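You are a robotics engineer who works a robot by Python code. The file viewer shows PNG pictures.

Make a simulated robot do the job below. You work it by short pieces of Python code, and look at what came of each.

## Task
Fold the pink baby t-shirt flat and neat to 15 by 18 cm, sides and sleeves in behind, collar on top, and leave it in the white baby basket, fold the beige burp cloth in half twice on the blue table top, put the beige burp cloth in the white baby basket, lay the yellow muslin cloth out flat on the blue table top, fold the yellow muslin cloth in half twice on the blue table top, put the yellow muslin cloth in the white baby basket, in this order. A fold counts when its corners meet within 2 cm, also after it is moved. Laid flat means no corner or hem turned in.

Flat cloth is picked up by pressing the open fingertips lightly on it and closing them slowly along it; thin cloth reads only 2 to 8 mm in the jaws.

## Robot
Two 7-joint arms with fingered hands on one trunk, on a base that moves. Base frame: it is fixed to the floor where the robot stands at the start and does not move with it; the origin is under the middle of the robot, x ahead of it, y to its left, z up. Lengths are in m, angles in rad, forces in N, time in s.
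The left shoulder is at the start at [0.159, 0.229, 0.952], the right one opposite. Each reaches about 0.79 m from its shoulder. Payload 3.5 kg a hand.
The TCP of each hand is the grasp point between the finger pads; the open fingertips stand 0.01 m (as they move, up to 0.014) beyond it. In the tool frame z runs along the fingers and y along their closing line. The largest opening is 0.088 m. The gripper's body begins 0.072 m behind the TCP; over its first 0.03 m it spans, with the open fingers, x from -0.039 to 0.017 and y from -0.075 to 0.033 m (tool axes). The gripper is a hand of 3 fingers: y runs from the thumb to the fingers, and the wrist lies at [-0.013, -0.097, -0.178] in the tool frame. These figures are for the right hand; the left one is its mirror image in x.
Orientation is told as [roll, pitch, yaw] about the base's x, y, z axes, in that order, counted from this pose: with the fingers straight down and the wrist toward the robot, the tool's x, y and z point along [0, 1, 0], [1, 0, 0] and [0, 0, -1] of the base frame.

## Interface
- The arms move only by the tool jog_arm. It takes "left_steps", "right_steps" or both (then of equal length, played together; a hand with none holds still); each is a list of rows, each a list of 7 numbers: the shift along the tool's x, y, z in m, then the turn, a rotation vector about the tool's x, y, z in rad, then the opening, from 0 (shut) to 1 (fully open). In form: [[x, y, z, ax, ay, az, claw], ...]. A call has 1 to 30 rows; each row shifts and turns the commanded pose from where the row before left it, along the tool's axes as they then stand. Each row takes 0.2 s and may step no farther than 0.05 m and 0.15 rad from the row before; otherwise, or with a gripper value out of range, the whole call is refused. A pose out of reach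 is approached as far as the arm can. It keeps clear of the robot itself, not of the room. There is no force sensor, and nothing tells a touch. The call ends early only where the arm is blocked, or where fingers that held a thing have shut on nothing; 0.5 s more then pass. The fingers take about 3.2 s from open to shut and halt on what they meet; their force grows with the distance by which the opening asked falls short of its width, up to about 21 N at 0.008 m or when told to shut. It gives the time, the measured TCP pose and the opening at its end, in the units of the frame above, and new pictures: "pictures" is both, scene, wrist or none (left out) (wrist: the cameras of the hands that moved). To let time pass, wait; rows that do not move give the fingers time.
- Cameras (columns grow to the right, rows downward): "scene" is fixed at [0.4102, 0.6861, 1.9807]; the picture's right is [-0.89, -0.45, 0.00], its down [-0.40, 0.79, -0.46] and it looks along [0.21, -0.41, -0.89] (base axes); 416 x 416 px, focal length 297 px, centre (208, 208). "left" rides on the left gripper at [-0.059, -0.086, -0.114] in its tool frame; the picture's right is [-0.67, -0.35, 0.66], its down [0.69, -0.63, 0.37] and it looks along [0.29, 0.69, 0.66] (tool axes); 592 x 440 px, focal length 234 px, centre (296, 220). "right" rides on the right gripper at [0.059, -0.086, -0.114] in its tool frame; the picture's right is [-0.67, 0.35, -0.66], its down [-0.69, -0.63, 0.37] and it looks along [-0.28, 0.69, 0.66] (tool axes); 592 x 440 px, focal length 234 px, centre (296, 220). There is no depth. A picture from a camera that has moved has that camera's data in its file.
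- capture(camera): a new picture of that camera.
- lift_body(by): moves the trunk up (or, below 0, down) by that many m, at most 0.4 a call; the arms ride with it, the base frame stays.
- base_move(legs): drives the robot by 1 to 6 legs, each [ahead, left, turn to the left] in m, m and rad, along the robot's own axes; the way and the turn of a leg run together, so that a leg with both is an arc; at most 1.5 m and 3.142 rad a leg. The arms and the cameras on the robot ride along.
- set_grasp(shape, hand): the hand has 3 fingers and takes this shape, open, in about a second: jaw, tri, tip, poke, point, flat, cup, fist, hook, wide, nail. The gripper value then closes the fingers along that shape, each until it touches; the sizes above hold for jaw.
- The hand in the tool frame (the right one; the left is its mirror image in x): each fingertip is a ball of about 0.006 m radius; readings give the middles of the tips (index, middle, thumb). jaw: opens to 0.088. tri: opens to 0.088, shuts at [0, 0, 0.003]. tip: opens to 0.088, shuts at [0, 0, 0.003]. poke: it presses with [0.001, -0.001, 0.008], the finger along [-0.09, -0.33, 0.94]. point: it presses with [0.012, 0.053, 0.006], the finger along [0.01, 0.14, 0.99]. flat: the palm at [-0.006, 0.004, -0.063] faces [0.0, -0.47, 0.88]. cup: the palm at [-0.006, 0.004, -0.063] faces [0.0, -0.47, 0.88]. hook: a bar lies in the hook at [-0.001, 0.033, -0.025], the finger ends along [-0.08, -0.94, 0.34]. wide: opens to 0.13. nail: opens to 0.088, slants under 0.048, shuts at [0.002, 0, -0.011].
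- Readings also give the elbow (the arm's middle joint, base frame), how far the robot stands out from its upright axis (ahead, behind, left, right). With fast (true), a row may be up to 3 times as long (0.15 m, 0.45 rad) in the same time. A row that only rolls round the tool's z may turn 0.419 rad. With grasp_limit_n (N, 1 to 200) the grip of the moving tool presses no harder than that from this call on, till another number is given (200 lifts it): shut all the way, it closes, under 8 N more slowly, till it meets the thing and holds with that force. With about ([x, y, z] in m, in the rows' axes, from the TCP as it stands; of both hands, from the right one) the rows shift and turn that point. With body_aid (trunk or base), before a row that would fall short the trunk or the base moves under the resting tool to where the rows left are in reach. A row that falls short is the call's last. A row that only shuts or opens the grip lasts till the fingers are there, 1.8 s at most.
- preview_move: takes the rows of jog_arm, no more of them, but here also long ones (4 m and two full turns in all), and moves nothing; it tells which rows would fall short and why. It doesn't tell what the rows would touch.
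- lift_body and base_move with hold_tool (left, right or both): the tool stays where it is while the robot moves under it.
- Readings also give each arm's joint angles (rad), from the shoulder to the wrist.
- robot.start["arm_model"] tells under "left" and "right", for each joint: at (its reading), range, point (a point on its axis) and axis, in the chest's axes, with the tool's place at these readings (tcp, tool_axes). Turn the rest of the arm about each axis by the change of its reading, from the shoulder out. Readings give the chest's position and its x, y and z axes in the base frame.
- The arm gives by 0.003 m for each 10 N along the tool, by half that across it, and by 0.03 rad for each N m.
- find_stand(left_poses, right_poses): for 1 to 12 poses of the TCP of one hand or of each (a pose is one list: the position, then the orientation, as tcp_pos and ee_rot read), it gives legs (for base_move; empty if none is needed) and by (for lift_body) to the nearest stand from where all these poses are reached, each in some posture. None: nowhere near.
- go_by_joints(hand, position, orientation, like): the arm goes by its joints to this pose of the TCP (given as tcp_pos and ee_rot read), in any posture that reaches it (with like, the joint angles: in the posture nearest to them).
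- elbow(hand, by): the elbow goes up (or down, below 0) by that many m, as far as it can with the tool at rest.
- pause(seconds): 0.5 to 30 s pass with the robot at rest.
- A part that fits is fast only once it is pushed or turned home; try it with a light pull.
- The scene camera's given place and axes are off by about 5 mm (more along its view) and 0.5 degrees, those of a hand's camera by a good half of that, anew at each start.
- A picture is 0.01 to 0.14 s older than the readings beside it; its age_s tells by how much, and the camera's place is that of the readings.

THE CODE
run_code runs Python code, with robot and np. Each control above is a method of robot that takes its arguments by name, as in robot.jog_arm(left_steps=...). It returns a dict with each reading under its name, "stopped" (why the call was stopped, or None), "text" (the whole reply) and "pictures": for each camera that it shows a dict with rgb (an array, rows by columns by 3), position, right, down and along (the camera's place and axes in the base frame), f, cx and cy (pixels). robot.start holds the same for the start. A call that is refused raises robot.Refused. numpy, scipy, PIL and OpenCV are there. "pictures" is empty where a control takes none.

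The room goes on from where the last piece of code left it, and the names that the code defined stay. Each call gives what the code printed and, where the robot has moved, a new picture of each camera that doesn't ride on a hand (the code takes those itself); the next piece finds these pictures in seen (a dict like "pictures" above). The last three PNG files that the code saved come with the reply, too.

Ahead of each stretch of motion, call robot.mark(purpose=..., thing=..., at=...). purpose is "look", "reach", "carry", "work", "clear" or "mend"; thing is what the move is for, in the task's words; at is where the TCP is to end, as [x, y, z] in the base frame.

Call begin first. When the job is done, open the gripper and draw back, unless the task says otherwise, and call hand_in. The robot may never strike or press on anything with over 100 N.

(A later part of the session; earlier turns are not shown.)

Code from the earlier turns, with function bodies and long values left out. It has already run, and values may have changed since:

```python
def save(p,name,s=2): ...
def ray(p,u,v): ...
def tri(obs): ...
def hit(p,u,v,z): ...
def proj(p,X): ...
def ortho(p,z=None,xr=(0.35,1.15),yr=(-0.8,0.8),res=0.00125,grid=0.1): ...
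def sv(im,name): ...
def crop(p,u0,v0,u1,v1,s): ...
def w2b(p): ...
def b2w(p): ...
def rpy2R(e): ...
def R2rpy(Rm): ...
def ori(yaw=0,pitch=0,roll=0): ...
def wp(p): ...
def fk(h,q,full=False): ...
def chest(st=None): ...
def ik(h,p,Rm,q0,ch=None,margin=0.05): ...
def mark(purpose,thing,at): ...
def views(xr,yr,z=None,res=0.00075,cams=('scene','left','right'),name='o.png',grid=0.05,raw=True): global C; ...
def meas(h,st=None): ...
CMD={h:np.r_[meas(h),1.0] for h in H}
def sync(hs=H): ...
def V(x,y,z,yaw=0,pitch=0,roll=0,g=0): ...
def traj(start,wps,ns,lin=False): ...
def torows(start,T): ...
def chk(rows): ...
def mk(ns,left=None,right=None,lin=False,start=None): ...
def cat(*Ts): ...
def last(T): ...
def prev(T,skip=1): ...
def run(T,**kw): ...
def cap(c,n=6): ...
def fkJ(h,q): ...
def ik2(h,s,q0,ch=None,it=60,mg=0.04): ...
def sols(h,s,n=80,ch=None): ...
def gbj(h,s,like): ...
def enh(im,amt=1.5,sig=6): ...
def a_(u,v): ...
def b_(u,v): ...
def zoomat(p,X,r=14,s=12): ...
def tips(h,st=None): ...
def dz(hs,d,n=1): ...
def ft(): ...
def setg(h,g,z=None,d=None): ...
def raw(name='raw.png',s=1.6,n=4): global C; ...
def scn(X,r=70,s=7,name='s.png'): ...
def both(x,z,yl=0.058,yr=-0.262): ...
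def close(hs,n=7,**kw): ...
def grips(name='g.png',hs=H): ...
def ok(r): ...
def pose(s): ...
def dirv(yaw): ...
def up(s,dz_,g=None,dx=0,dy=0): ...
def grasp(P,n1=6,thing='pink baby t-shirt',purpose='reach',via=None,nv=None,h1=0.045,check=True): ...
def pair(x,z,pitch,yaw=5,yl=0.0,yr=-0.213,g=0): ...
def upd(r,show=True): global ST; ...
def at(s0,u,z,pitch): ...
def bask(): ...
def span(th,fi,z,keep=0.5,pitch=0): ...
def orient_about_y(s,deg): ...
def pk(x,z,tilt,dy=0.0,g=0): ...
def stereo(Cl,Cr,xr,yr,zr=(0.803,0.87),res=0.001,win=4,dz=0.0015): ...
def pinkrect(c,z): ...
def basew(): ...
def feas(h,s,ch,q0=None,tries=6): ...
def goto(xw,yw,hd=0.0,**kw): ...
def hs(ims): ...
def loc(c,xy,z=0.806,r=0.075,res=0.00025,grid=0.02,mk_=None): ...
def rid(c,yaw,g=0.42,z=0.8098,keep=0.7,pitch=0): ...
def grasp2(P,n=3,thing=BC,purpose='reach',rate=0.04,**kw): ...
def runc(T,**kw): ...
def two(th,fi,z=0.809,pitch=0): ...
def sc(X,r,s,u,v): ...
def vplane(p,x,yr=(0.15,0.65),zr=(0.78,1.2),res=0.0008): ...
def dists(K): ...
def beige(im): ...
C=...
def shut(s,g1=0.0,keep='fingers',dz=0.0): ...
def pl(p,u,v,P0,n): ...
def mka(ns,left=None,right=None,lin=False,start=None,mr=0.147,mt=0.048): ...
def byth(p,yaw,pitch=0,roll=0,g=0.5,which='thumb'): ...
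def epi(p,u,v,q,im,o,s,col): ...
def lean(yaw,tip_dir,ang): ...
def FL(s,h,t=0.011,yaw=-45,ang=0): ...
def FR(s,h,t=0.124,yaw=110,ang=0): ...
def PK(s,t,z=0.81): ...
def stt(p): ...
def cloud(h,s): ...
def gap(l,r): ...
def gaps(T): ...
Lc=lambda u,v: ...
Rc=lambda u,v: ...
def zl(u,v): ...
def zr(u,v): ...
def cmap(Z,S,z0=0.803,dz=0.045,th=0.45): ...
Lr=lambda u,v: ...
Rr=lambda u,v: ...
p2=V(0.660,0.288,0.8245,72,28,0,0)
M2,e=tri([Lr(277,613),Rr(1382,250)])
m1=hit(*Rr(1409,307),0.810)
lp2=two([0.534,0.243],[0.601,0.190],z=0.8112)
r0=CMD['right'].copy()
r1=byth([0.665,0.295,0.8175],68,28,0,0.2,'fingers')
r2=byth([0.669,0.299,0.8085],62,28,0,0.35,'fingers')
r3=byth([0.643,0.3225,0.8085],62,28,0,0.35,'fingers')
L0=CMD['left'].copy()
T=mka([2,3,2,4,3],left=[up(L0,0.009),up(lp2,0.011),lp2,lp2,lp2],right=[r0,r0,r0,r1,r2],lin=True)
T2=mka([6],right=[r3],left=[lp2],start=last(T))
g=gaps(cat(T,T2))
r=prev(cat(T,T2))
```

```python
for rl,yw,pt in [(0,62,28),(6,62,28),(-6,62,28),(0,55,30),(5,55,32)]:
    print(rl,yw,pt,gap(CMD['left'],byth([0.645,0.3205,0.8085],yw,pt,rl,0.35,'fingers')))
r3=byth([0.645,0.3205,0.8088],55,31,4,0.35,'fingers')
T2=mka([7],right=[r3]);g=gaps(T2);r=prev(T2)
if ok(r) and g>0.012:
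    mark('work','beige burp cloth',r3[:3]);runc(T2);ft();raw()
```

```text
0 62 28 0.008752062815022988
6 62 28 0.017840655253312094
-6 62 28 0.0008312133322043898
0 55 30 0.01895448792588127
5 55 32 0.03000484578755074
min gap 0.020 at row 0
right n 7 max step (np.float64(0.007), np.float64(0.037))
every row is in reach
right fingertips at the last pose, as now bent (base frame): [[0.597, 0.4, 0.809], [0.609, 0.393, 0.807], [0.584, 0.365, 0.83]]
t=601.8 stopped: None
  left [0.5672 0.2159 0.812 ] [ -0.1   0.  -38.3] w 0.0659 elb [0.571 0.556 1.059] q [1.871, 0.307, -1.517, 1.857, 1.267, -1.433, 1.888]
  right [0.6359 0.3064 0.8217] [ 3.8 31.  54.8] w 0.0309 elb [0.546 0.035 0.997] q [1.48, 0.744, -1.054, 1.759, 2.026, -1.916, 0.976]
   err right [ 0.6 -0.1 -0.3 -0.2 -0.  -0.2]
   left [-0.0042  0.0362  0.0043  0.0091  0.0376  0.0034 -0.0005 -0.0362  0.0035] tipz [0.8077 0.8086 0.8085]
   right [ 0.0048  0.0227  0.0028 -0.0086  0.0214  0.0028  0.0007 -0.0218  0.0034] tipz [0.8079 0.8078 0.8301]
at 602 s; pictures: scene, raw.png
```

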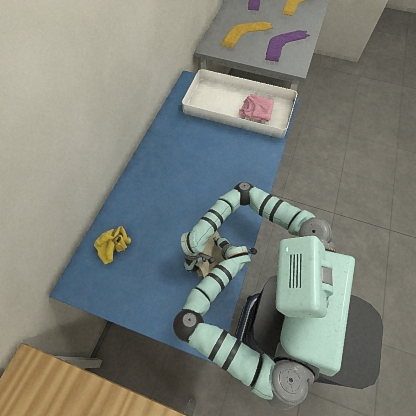

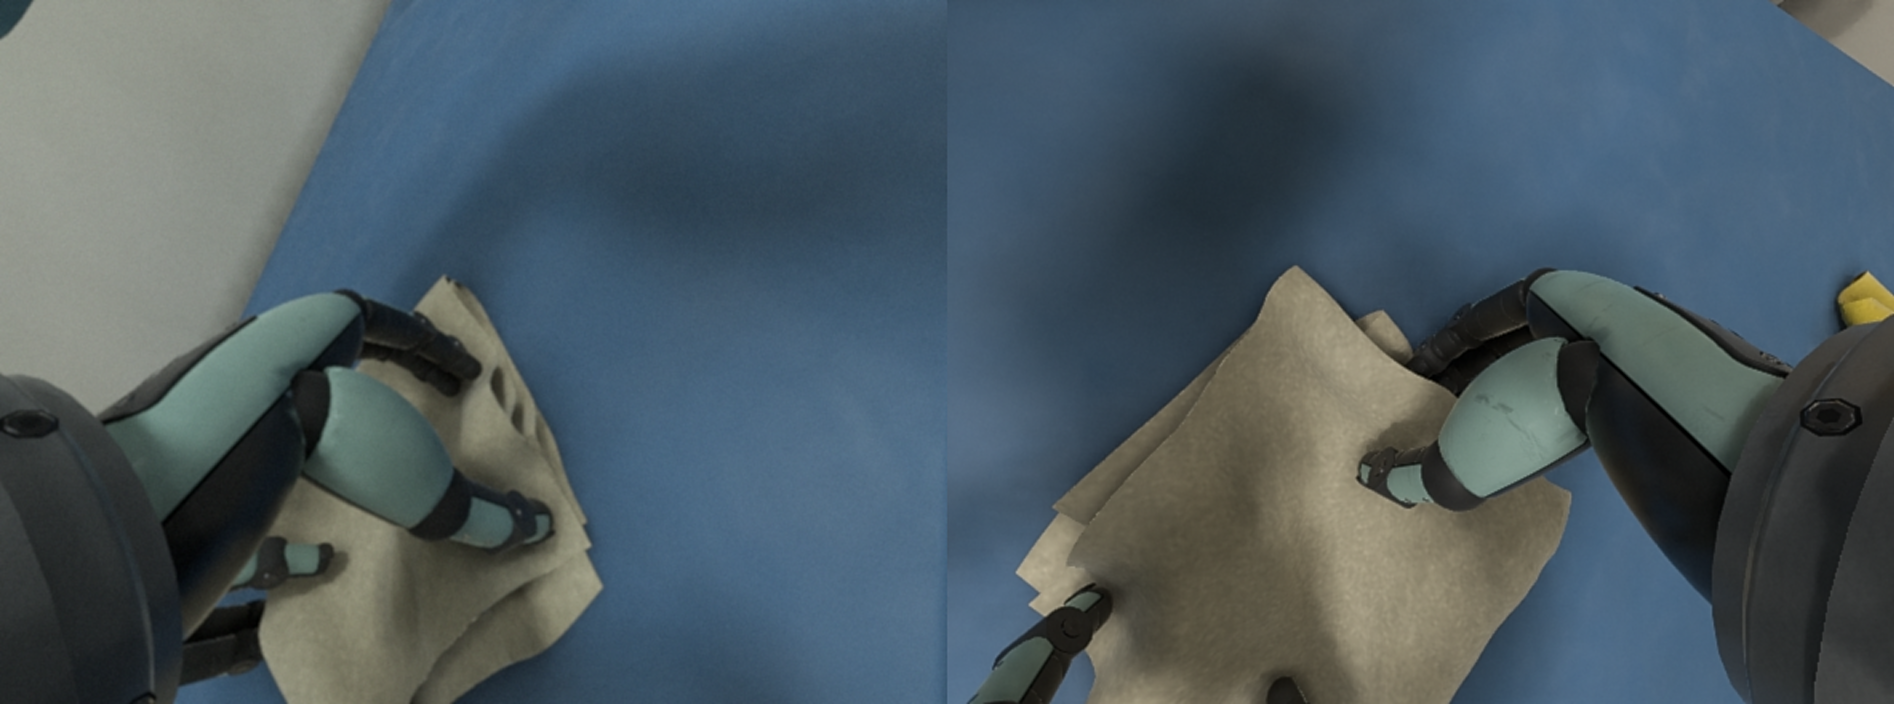

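```python
for z in (0.815,0.825): print(hit(*Rr(1296,266),z))
print(hit(*Rr(1384,311),0.810), hit(*Rr(1570,493),0.815))
sv(hs([loc(c,(0.61,0.26),z=0.808,r=0.14,res=0.0005,grid=0.02) for c in ('scene','left','right')]),'o.png')
sv(hs([enh(crop(C['left'],250,200,400,440,4)),enh(crop(C['right'],20,270,140,420,6))]),'c.png')
```

```text
[0.5874 0.3637 0.815 ]
[0.5874 0.3612 0.825 ]
[0.6252 0.3522 0.81  ] [0.7282 0.2743 0.815 ]
at 602 s; pictures: o.png, c.png
```

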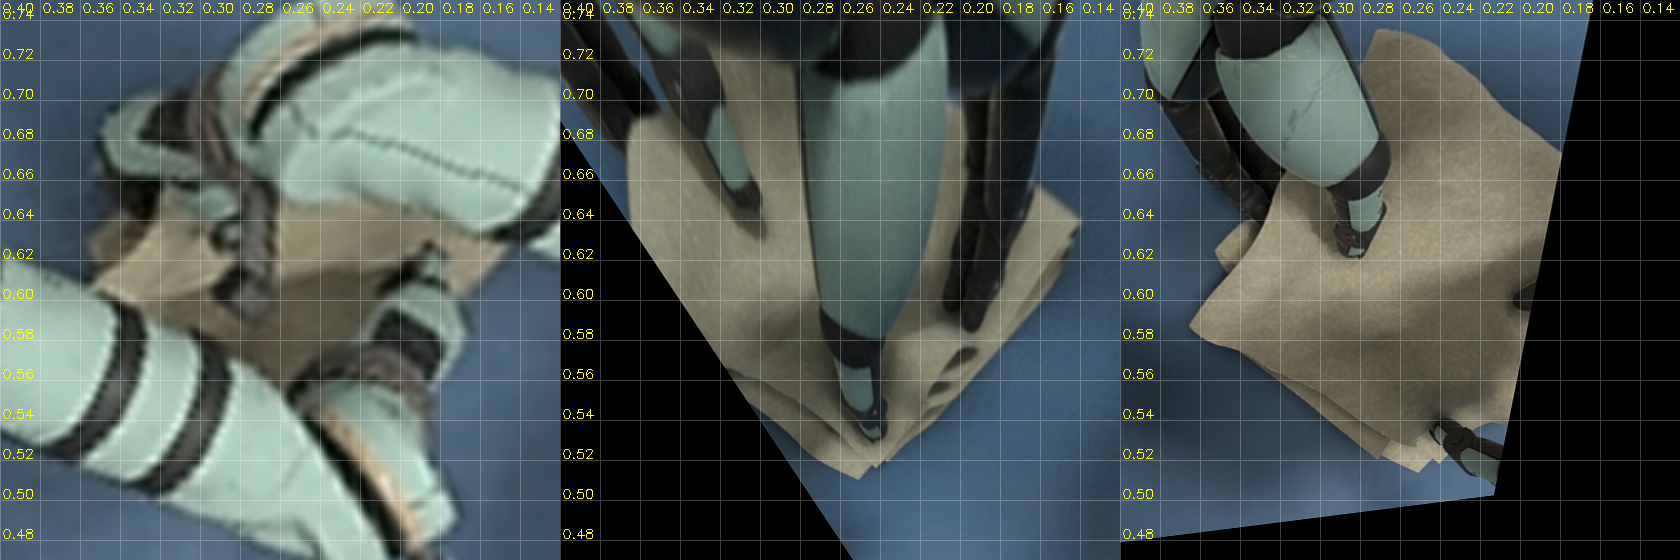

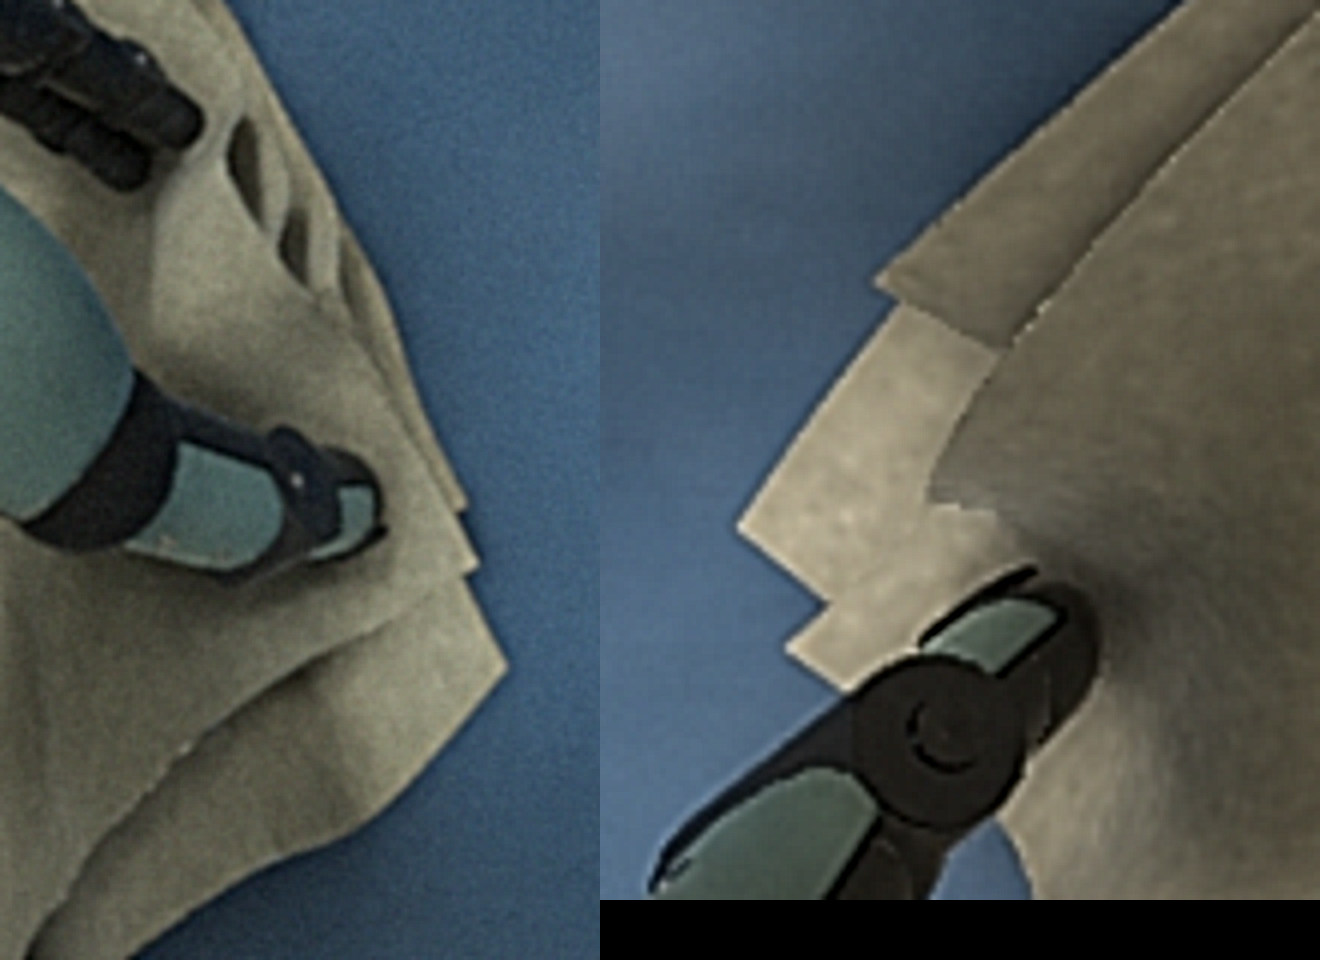

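```python
r4=byth([0.650,0.319,0.8175],55,30,4,0.35,'fingers')
r5=byth([0.683,0.292,0.817],56,28,2,0.35,'fingers')
r6=byth([0.683,0.290,0.819],56,24,2,0.0,'fingers')
T=mka([2,5],right=[r4,r5]);g=gaps(T);r=prev(T)
if ok(r) and g>0.012:
    mark('work','beige burp cloth',r5[:3]);runc(T);ft();raw()
    sv(hs([loc(c,(0.63,0.28),z=0.812,r=0.14,res=0.0005,grid=0.02) for c in ('scene','left','right')]),'o.png')
```

```text
min gap 0.027 at row 0
right n 7 max step (np.float64(0.012), np.float64(0.016))
every row is in reach
right fingertips at the last pose, as now bent (base frame): [[0.639, 0.377, 0.816], [0.651, 0.37, 0.816], [0.625, 0.34, 0.837]]
t=603.7 stopped: None
  left [0.5671 0.2158 0.8118] [ -0.2  -0.2 -38.4] w 0.0655 elb [0.571 0.556 1.058] q [1.874, 0.309, -1.515, 1.862, 1.265, -1.436, 1.894]
  right [0.6736 0.2778 0.8286] [ 2.3 28.  56. ] w 0.0307 elb [0.54  0.021 0.991] q [1.438, 0.784, -0.963, 1.688, 2.0, -1.922, 0.803]
   err right [ 0.4  0.6 -0.7  0.   0.   0.3]
   left [-0.0045  0.0358  0.0042  0.0102  0.0376  0.0035  0.0003 -0.038   0.0036] tipz [0.8077 0.8084 0.8081]
   right [ 0.0052  0.021   0.0031 -0.0086  0.0214  0.0028  0.0007 -0.0218  0.0034] tipz [0.8162 0.8158 0.8359]
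at 604 s; pictures: scene, raw.png, o.png
```

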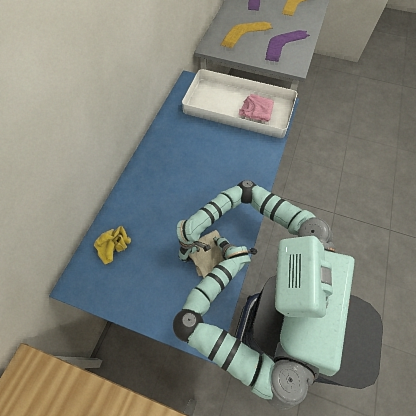

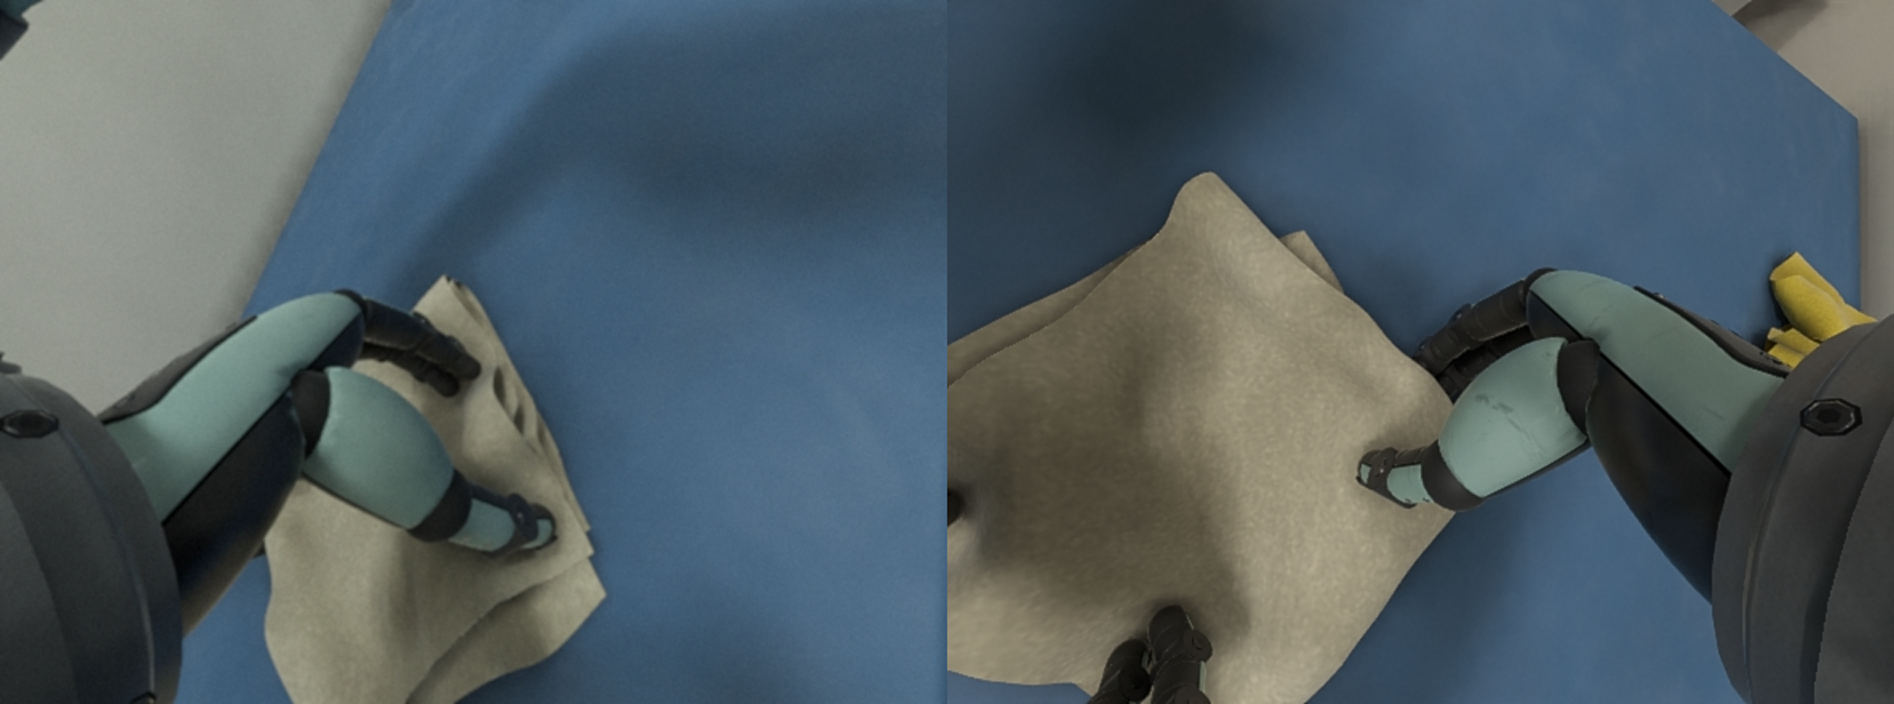

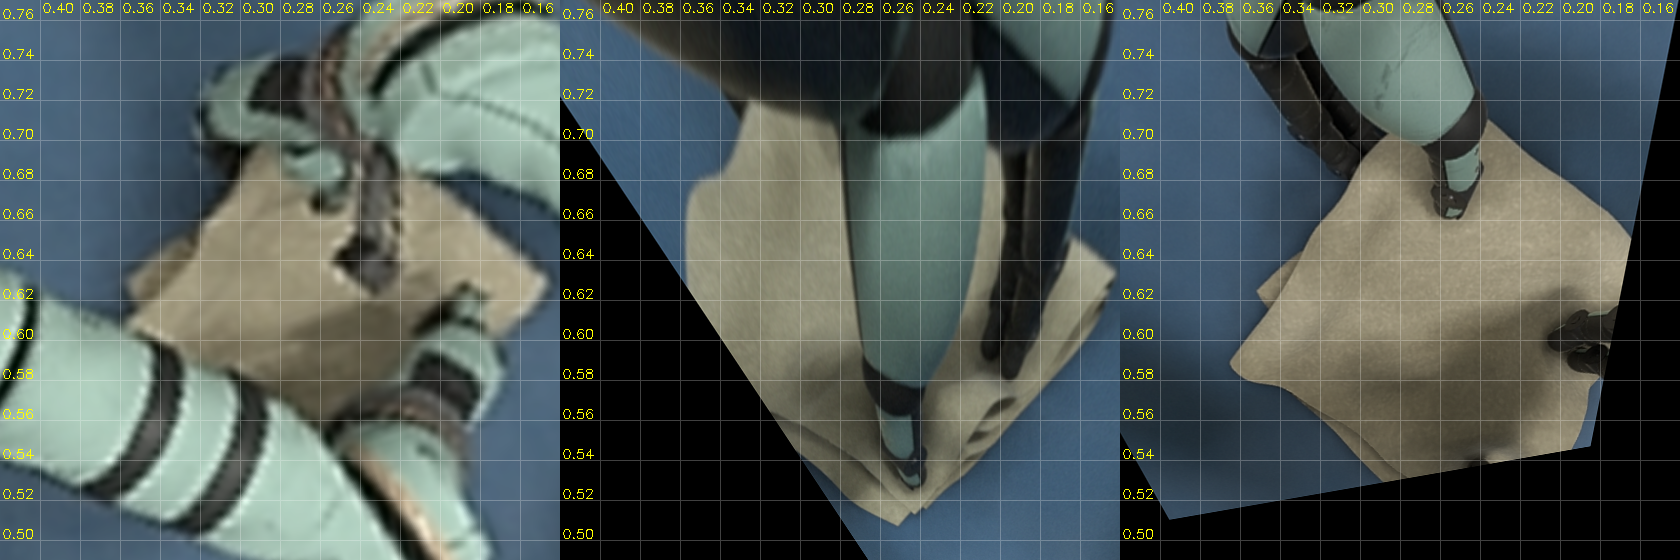

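```python
r6=byth([0.680,0.287,0.819],56,24,2,0.0,'fingers')
T=mka([6,2],right=[r6,r6],lin=True);g=gaps(T)
mark('work','beige burp cloth',r6[:3]);runc(T);ft()
r7=V(0.682,0.272,0.848,62,22,8,0)
L0=CMD['left'].copy()
lh=byth([0.607,0.385,0.845],-72,-30,0,0.0,'thumb')
T=mka([2,4,4,3],left=[up(L0,0.016),V(0.535,0.28,0.87,-48,-12,0,0.55),V(0.565,0.375,0.865,-64,-25,0,0.2),lh],right=[r6,r6,r7,r7]);g=gaps(T);r=prev(T)
lq=byth([0.630,0.343,0.809],-72,-33,0,0.0,'thumb');print('pin gap',gap(lq,r7))
raw()
```

```text
min gap 0.035 at row 5
t=605.8 stopped: None
  left [0.5672 0.216  0.8118] [ -0.2  -0.2 -38.3] w 0.0655 elb [0.571 0.556 1.058] q [1.874, 0.309, -1.515, 1.862, 1.265, -1.436, 1.894]
  right [0.6784 0.2835 0.8238] [ 1.8 24.  55.9] w 0.0 elb [0.535 0.016 0.98 ] q [1.393, 0.784, -0.923, 1.712, 1.922, -1.859, 0.764]
   err right [ 0.8  0.2  0.1 -0.1  0.  -0.2]
   left [-0.0043  0.0355  0.0032  0.0085  0.0372  0.0031  0.0003 -0.038   0.0036] tipz [0.8087 0.8088 0.8081]
   right [ 0.0042  0.0021  0.0027 -0.009   0.0033  0.0032  0.0005 -0.0091  0.0042] tipz [0.8206 0.8193 0.8237]
min gap 0.030 at row 1
left n 13 max step (np.float64(0.031), np.float64(0.098))
right n 13 max step (np.float64(0.009), np.float64(0.042))
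every row is in reach
left fingertips at the last pose, as now bent (base frame): [[0.567, 0.42, 0.864], [0.58, 0.426, 0.865], [0.544, 0.481, 0.828]]
right fingertips at the last pose, as now bent (base frame): [[0.639, 0.356, 0.844], [0.652, 0.352, 0.842], [0.64, 0.346, 0.847]]
pin gap 0.0395591680044573
at 606 s; pictures: scene, raw.png
```

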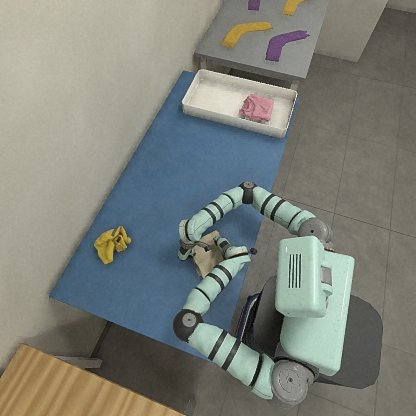

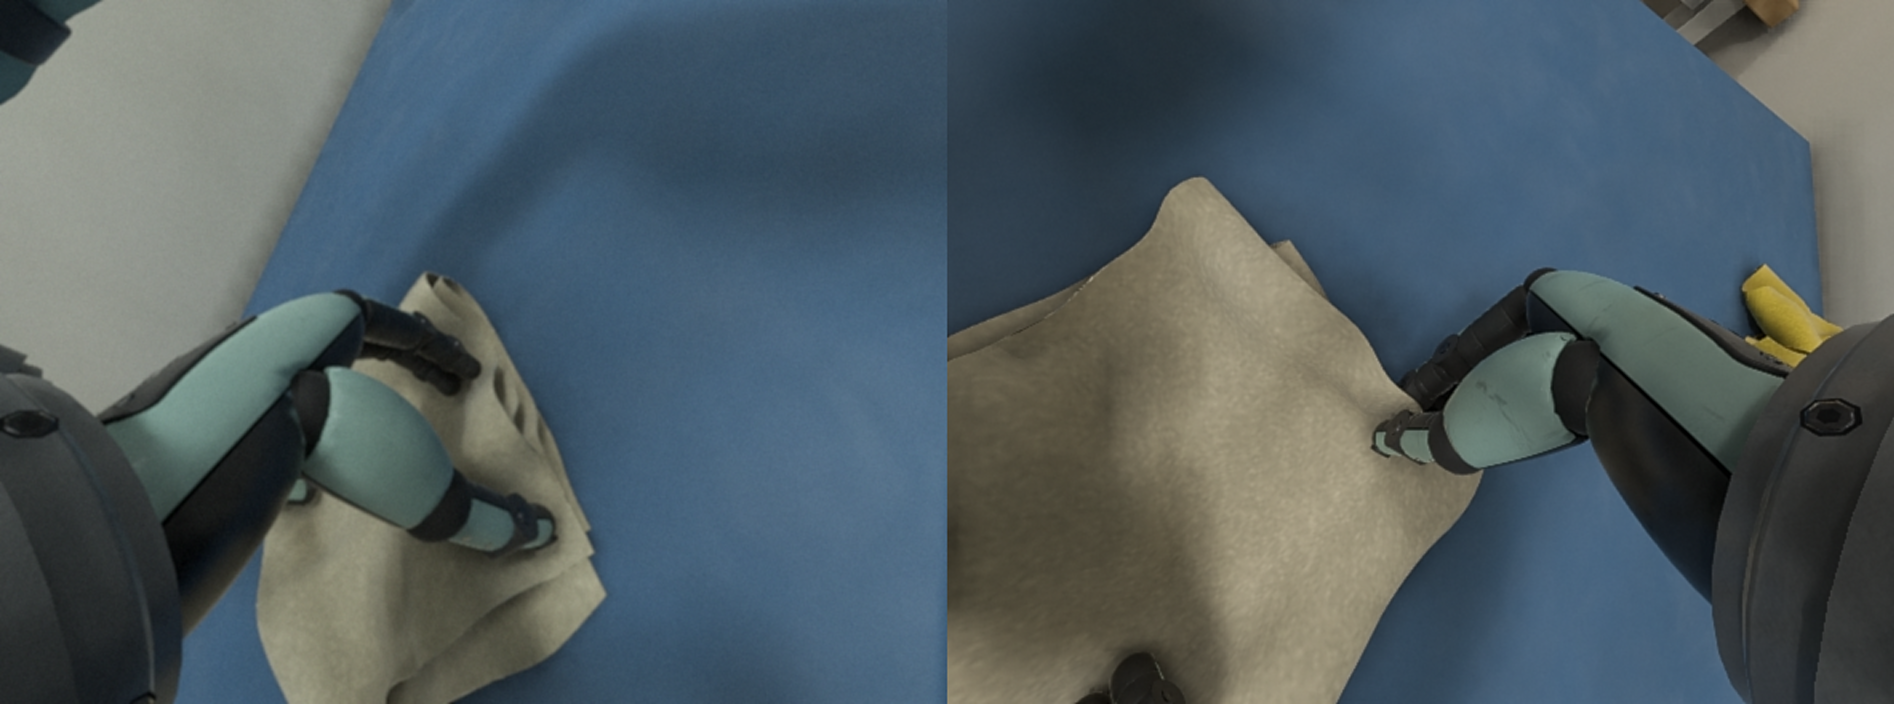

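```python
r7=V(0.678,0.276,0.840,58,22,5,0)
T=mka([2,4,4,3],left=[up(L0,0.016),V(0.535,0.28,0.87,-48,-12,0,0.55),V(0.565,0.375,0.865,-64,-25,0,0.2),lh],right=[r6,r6,r7,r7]);g=gaps(T)
mark('reach','beige burp cloth',lh[:3]);runc(T);ft();raw()
sv(hs([loc(c,(0.62,0.28),z=0.808,r=0.14,res=0.0005,grid=0.02) for c in ('scene','left','right')]),'o.png')
```

```text
min gap 0.030 at row 1
t=609.8 stopped: None
  left [0.6095 0.3804 0.8491] [ -0.1 -29.9 -71.9] w 0.0 elb [0.5   0.813 1.051] q [1.552, 1.164, -1.525, 2.224, 0.375, -0.223, 1.162]
  right [0.6793 0.2767 0.8396] [ 5.  21.8 58. ] w 0.0 elb [0.531 0.006 0.984] q [1.384, 0.822, -0.874, 1.714, 1.99, -1.847, 0.709]
   err left [ 1.3 -0.9 -1.1  0.1  0.1 -0.1]
   err right [ 1.3  0.7 -0.4  0.  -0.2 -0. ]
   left [-0.0045  0.004   0.0033  0.0098  0.0006  0.0031  0.0003 -0.003   0.0016] tipz [0.8482 0.8467 0.8462]
   right [ 0.0055  0.0019  0.0034 -0.0082  0.0028  0.0044  0.0011 -0.0079  0.004 ] tipz [0.8362 0.8338 0.8389]
at 610 s; pictures: scene, raw.png, o.png
```

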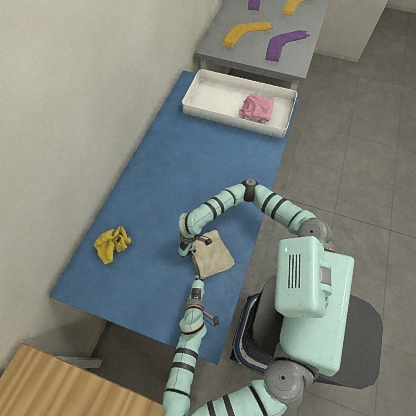

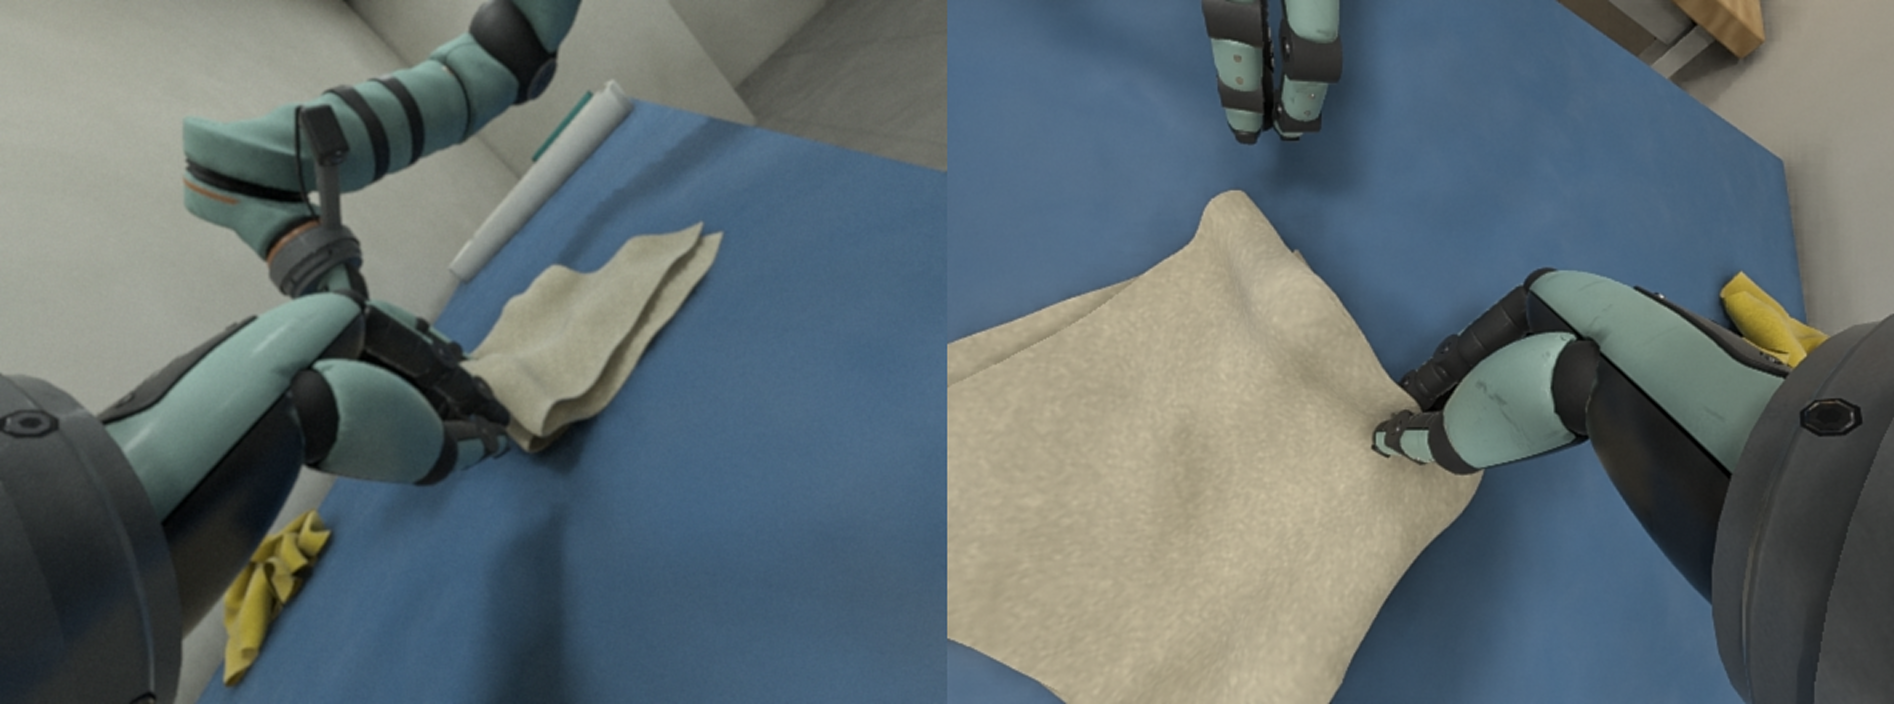

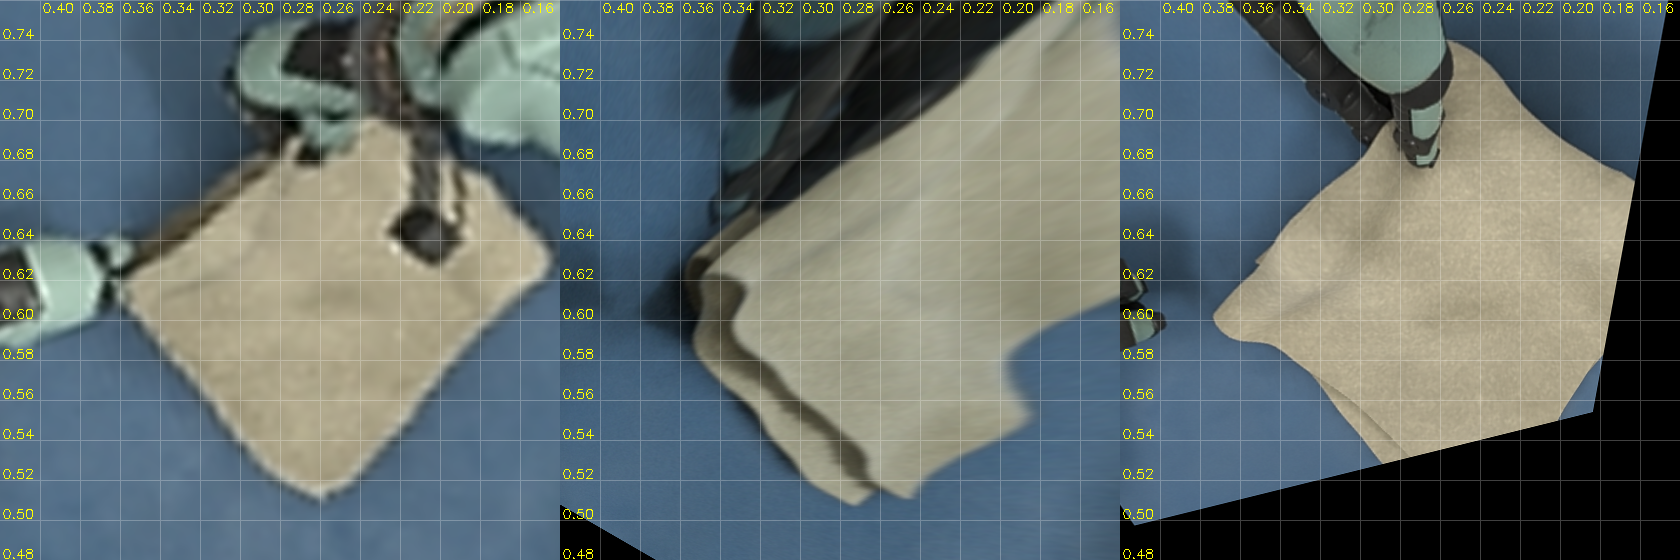

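```python
la=byth([0.641,0.368,0.824],-72,-33,0,0.0,'thumb');lb=byth([0.636,0.331,0.8195],-72,-33,0,0.0,'thumb');lq=byth([0.635,0.330,0.8085],-72,-33,0,0.0,'thumb')
T=mka([3,4,2,1],left=[la,lb,lq,lq]);g=gaps(T);r=prev(T)
if ok(r) and g>0.012:
    mark('work','beige burp cloth',lq[:3]);runc(T);ft();raw()
    sv(hs([loc(c,(0.62,0.28),z=0.808,r=0.14,res=0.0005,grid=0.02) for c in ('scene','left','right')]),'o.png')
```

```text
min gap 0.027 at row 8
left n 10 max step (np.float64(0.02), np.float64(0.025))
every row is in reach
left fingertips at the last pose, as now bent (base frame): [[0.589, 0.395, 0.813], [0.602, 0.403, 0.811], [0.591, 0.403, 0.81]]
t=612.8 stopped: None
  left [0.6367 0.3254 0.8132] [  0.  -32.9 -72.1] w 0.0 elb [0.525 0.767 0.992] q [1.424, 0.923, -1.44, 2.007, 0.311, -0.227, 1.119]
  right [0.6793 0.2766 0.8396] [ 5.  21.8 58. ] w 0.0 elb [0.531 0.006 0.984] q [1.384, 0.822, -0.874, 1.714, 1.99, -1.847, 0.709]
   err left [ 0.5 -1.1 -0.7 -0.1  0.1  0. ]
   left [-0.0064  0.0016  0.0035  0.0093 -0.0015  0.0015  0.0007  0.0044  0.    ] tipz [0.8111 0.8111 0.8156]
   right [ 0.0055  0.0019  0.0034 -0.0082  0.0028  0.0044  0.0011 -0.0079  0.004 ] tipz [0.8362 0.8338 0.8389]
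at 619 s; pictures: scene, raw.png, o.png
```

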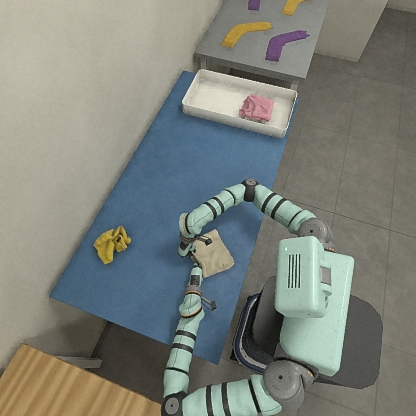

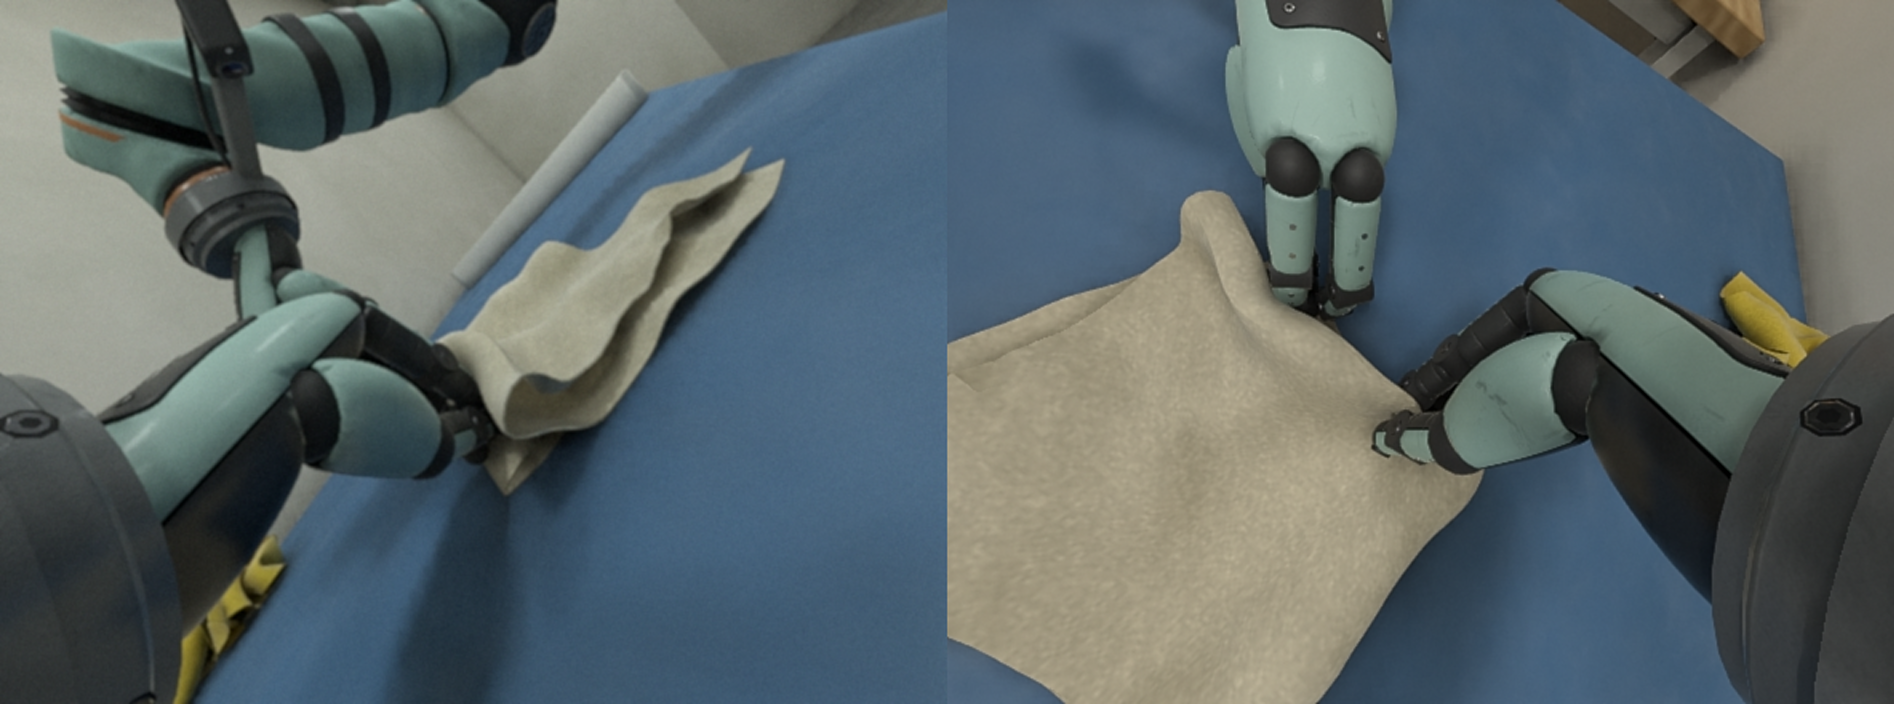

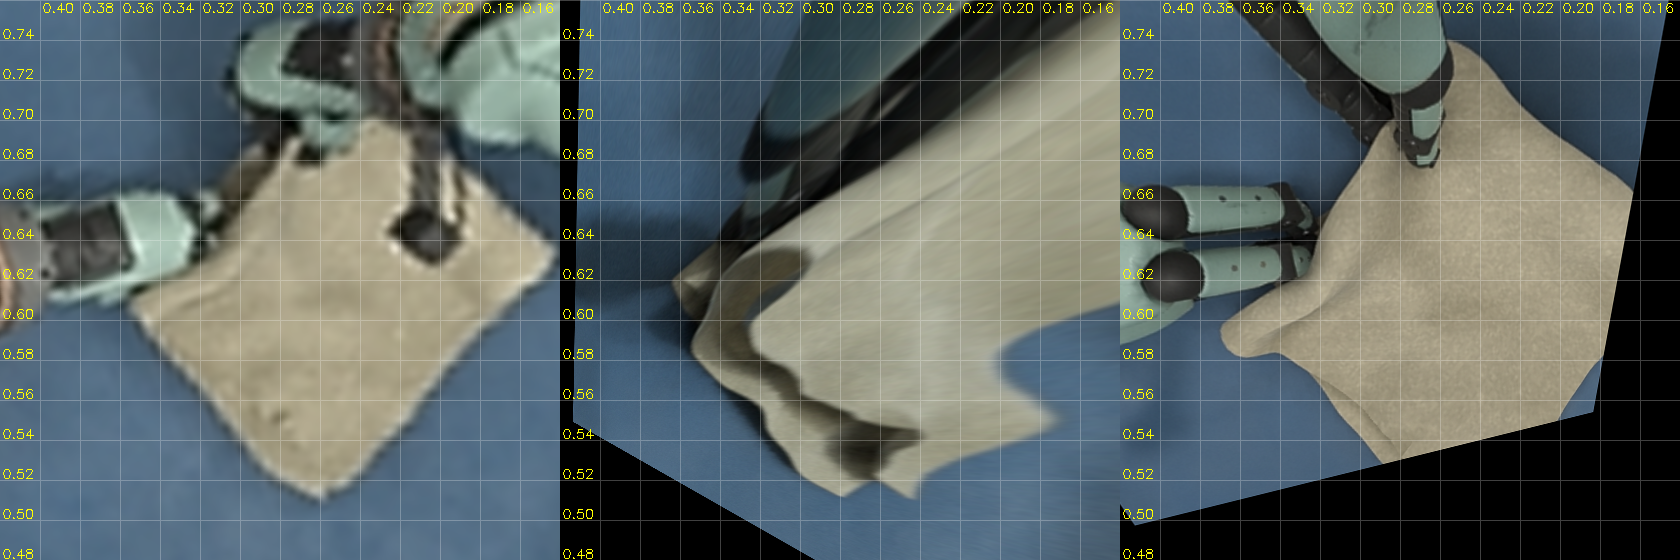

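```python
print('M1',hit(*Lr(507,495),0.806),'M2',tri([Lr(505,430),Rr(1212,192)]))
lq2=up(CMD['left'],-0.0018)
r8=V(0.703,0.256,0.838,54,22,5,0);r9=V(0.712,0.250,0.828,52,24,3,0)
T=mka([2,5,4],left=[lq2,lq2,lq2],right=[CMD['right'],r8,r9]);g=gaps(T);r=prev(T)
if ok(r) and g>0.012:
    mark('work','beige burp cloth',r9[:3]);runc(T);ft();raw(n=2)
    sv(hs([loc(c,(0.63,0.26),z=0.808,r=0.14,res=0.0005,grid=0.02) for c in ('scene','left','right')]),'o.png')
```

```text
M1 [0.6225 0.3616 0.806 ] M2 (array([0.5972, 0.362 , 0.8255]), [0.0042, 0.0042])
min gap 0.026 at row 1
left n 11 max step (np.float64(0.001), np.float64(0.0))
right n 11 max step (np.float64(0.009), np.float64(0.018))
every row is in reach
left fingertips at the last pose, as now bent (base frame): [[0.588, 0.396, 0.81], [0.601, 0.405, 0.809], [0.594, 0.399, 0.813]]
right fingertips at the last pose, as now bent (base frame): [[0.673, 0.339, 0.824], [0.684, 0.332, 0.823], [0.671, 0.329, 0.827]]
t=624.1 stopped: None
  left [0.6367 0.3255 0.8113] [  0.  -32.9 -72.1] w 0.0 elb [0.525 0.767 0.991] q [1.419, 0.922, -1.44, 2.004, 0.307, -0.225, 1.117]
  right [0.7134 0.2498 0.8276] [ 3.1 23.8 52.1] w 0.0 elb [0.532 0.007 0.985] q [1.389, 0.82, -0.885, 1.581, 1.946, -1.848, 0.668]
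   err left [ 0.5 -1.  -0.8 -0.1  0.1  0. ]
   err right [ 1.4 -0.2 -0.4  0.1 -0.2  0.1]
   left [-0.0064  0.0016  0.0035  0.0093 -0.0015  0.0015  0.0007  0.0044  0.    ] tipz [0.8092 0.8092 0.8137]
   right [ 0.0055  0.0019  0.0034 -0.0082  0.0028  0.0044  0.0011 -0.0079  0.004 ] tipz [0.824  0.822  0.8272]
at 627 s; pictures: scene, raw.png, o.png
```

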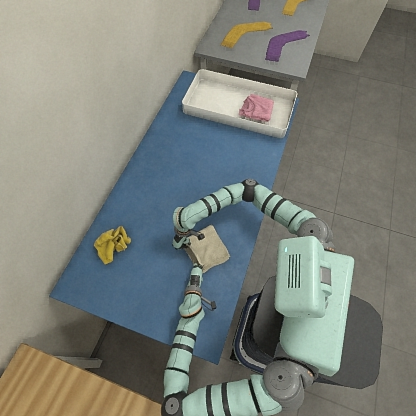

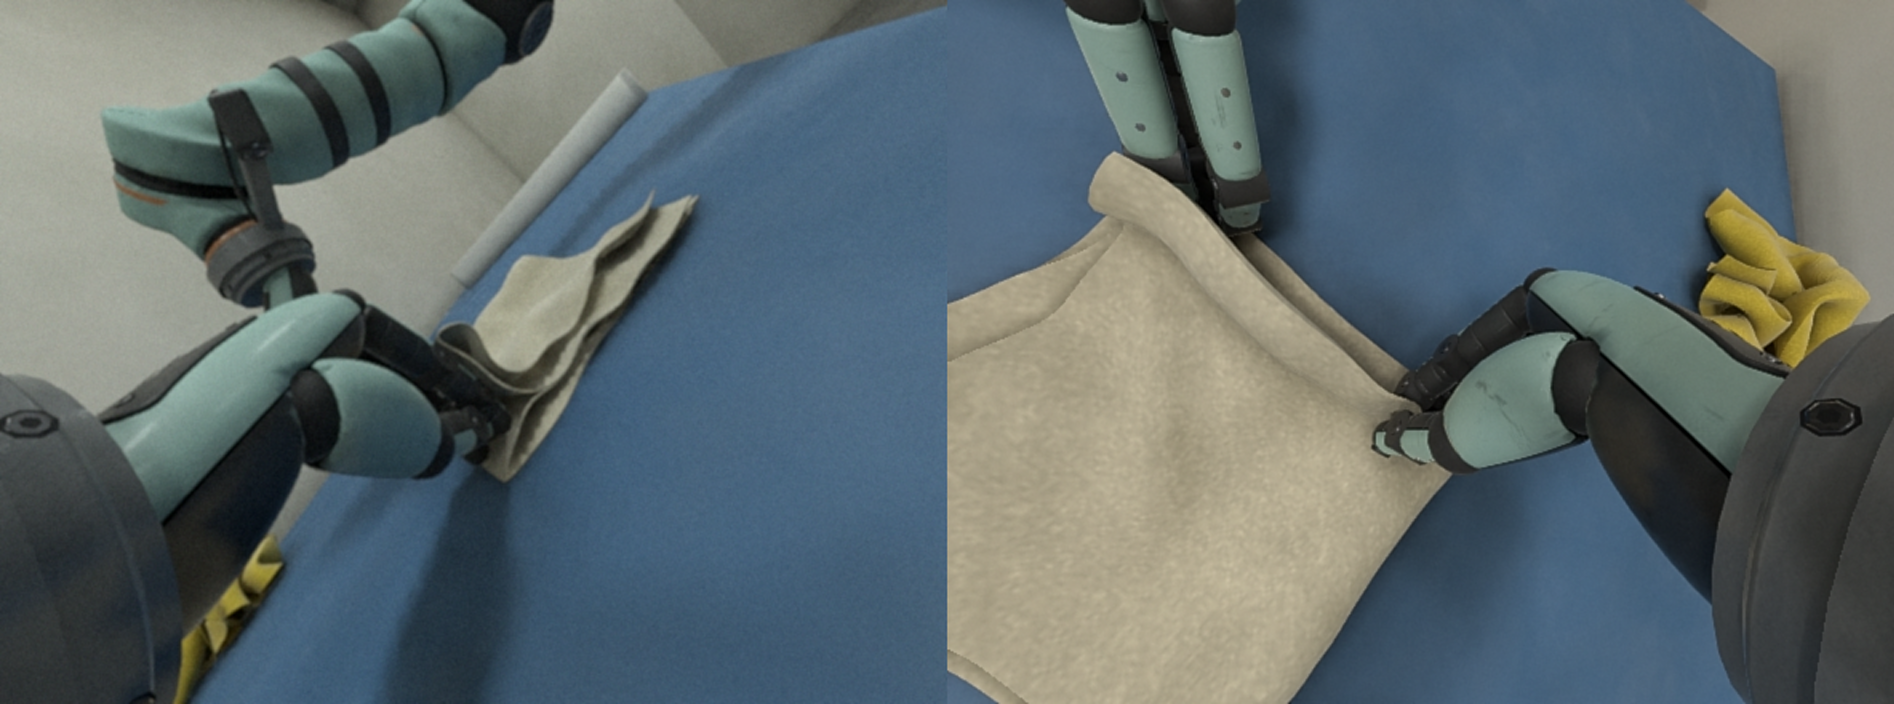

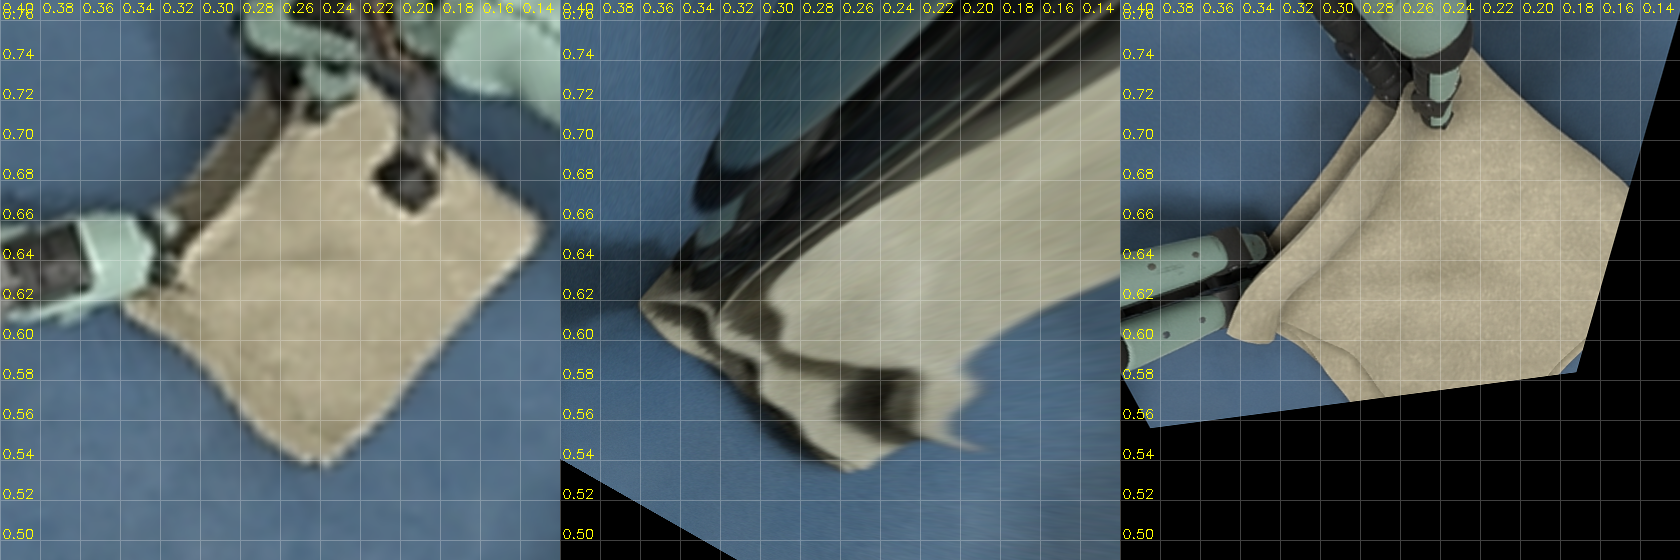

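```python
C['left']=cap('left',6)
sv(hs([enh(crop(C['left'],260,105,450,315,5)),enh(crop(C['left'],385,110,445,170,15))]),'c.png')
print('M1',hit(*Lr(507,483),0.806),'M2',tri([Lr(440,330),Rr(1110,155)]),tri([Lr(467,325),Rr(1090,205)]))
```

```text
M1 [0.6211 0.3589 0.806 ] M2 (array([0.6173, 0.3232, 0.8508]), [0.0017, 0.0017]) (array([0.6137, 0.3116, 0.844 ]), [0.0031, 0.0031])
at 632 s; pictures: c.png
```

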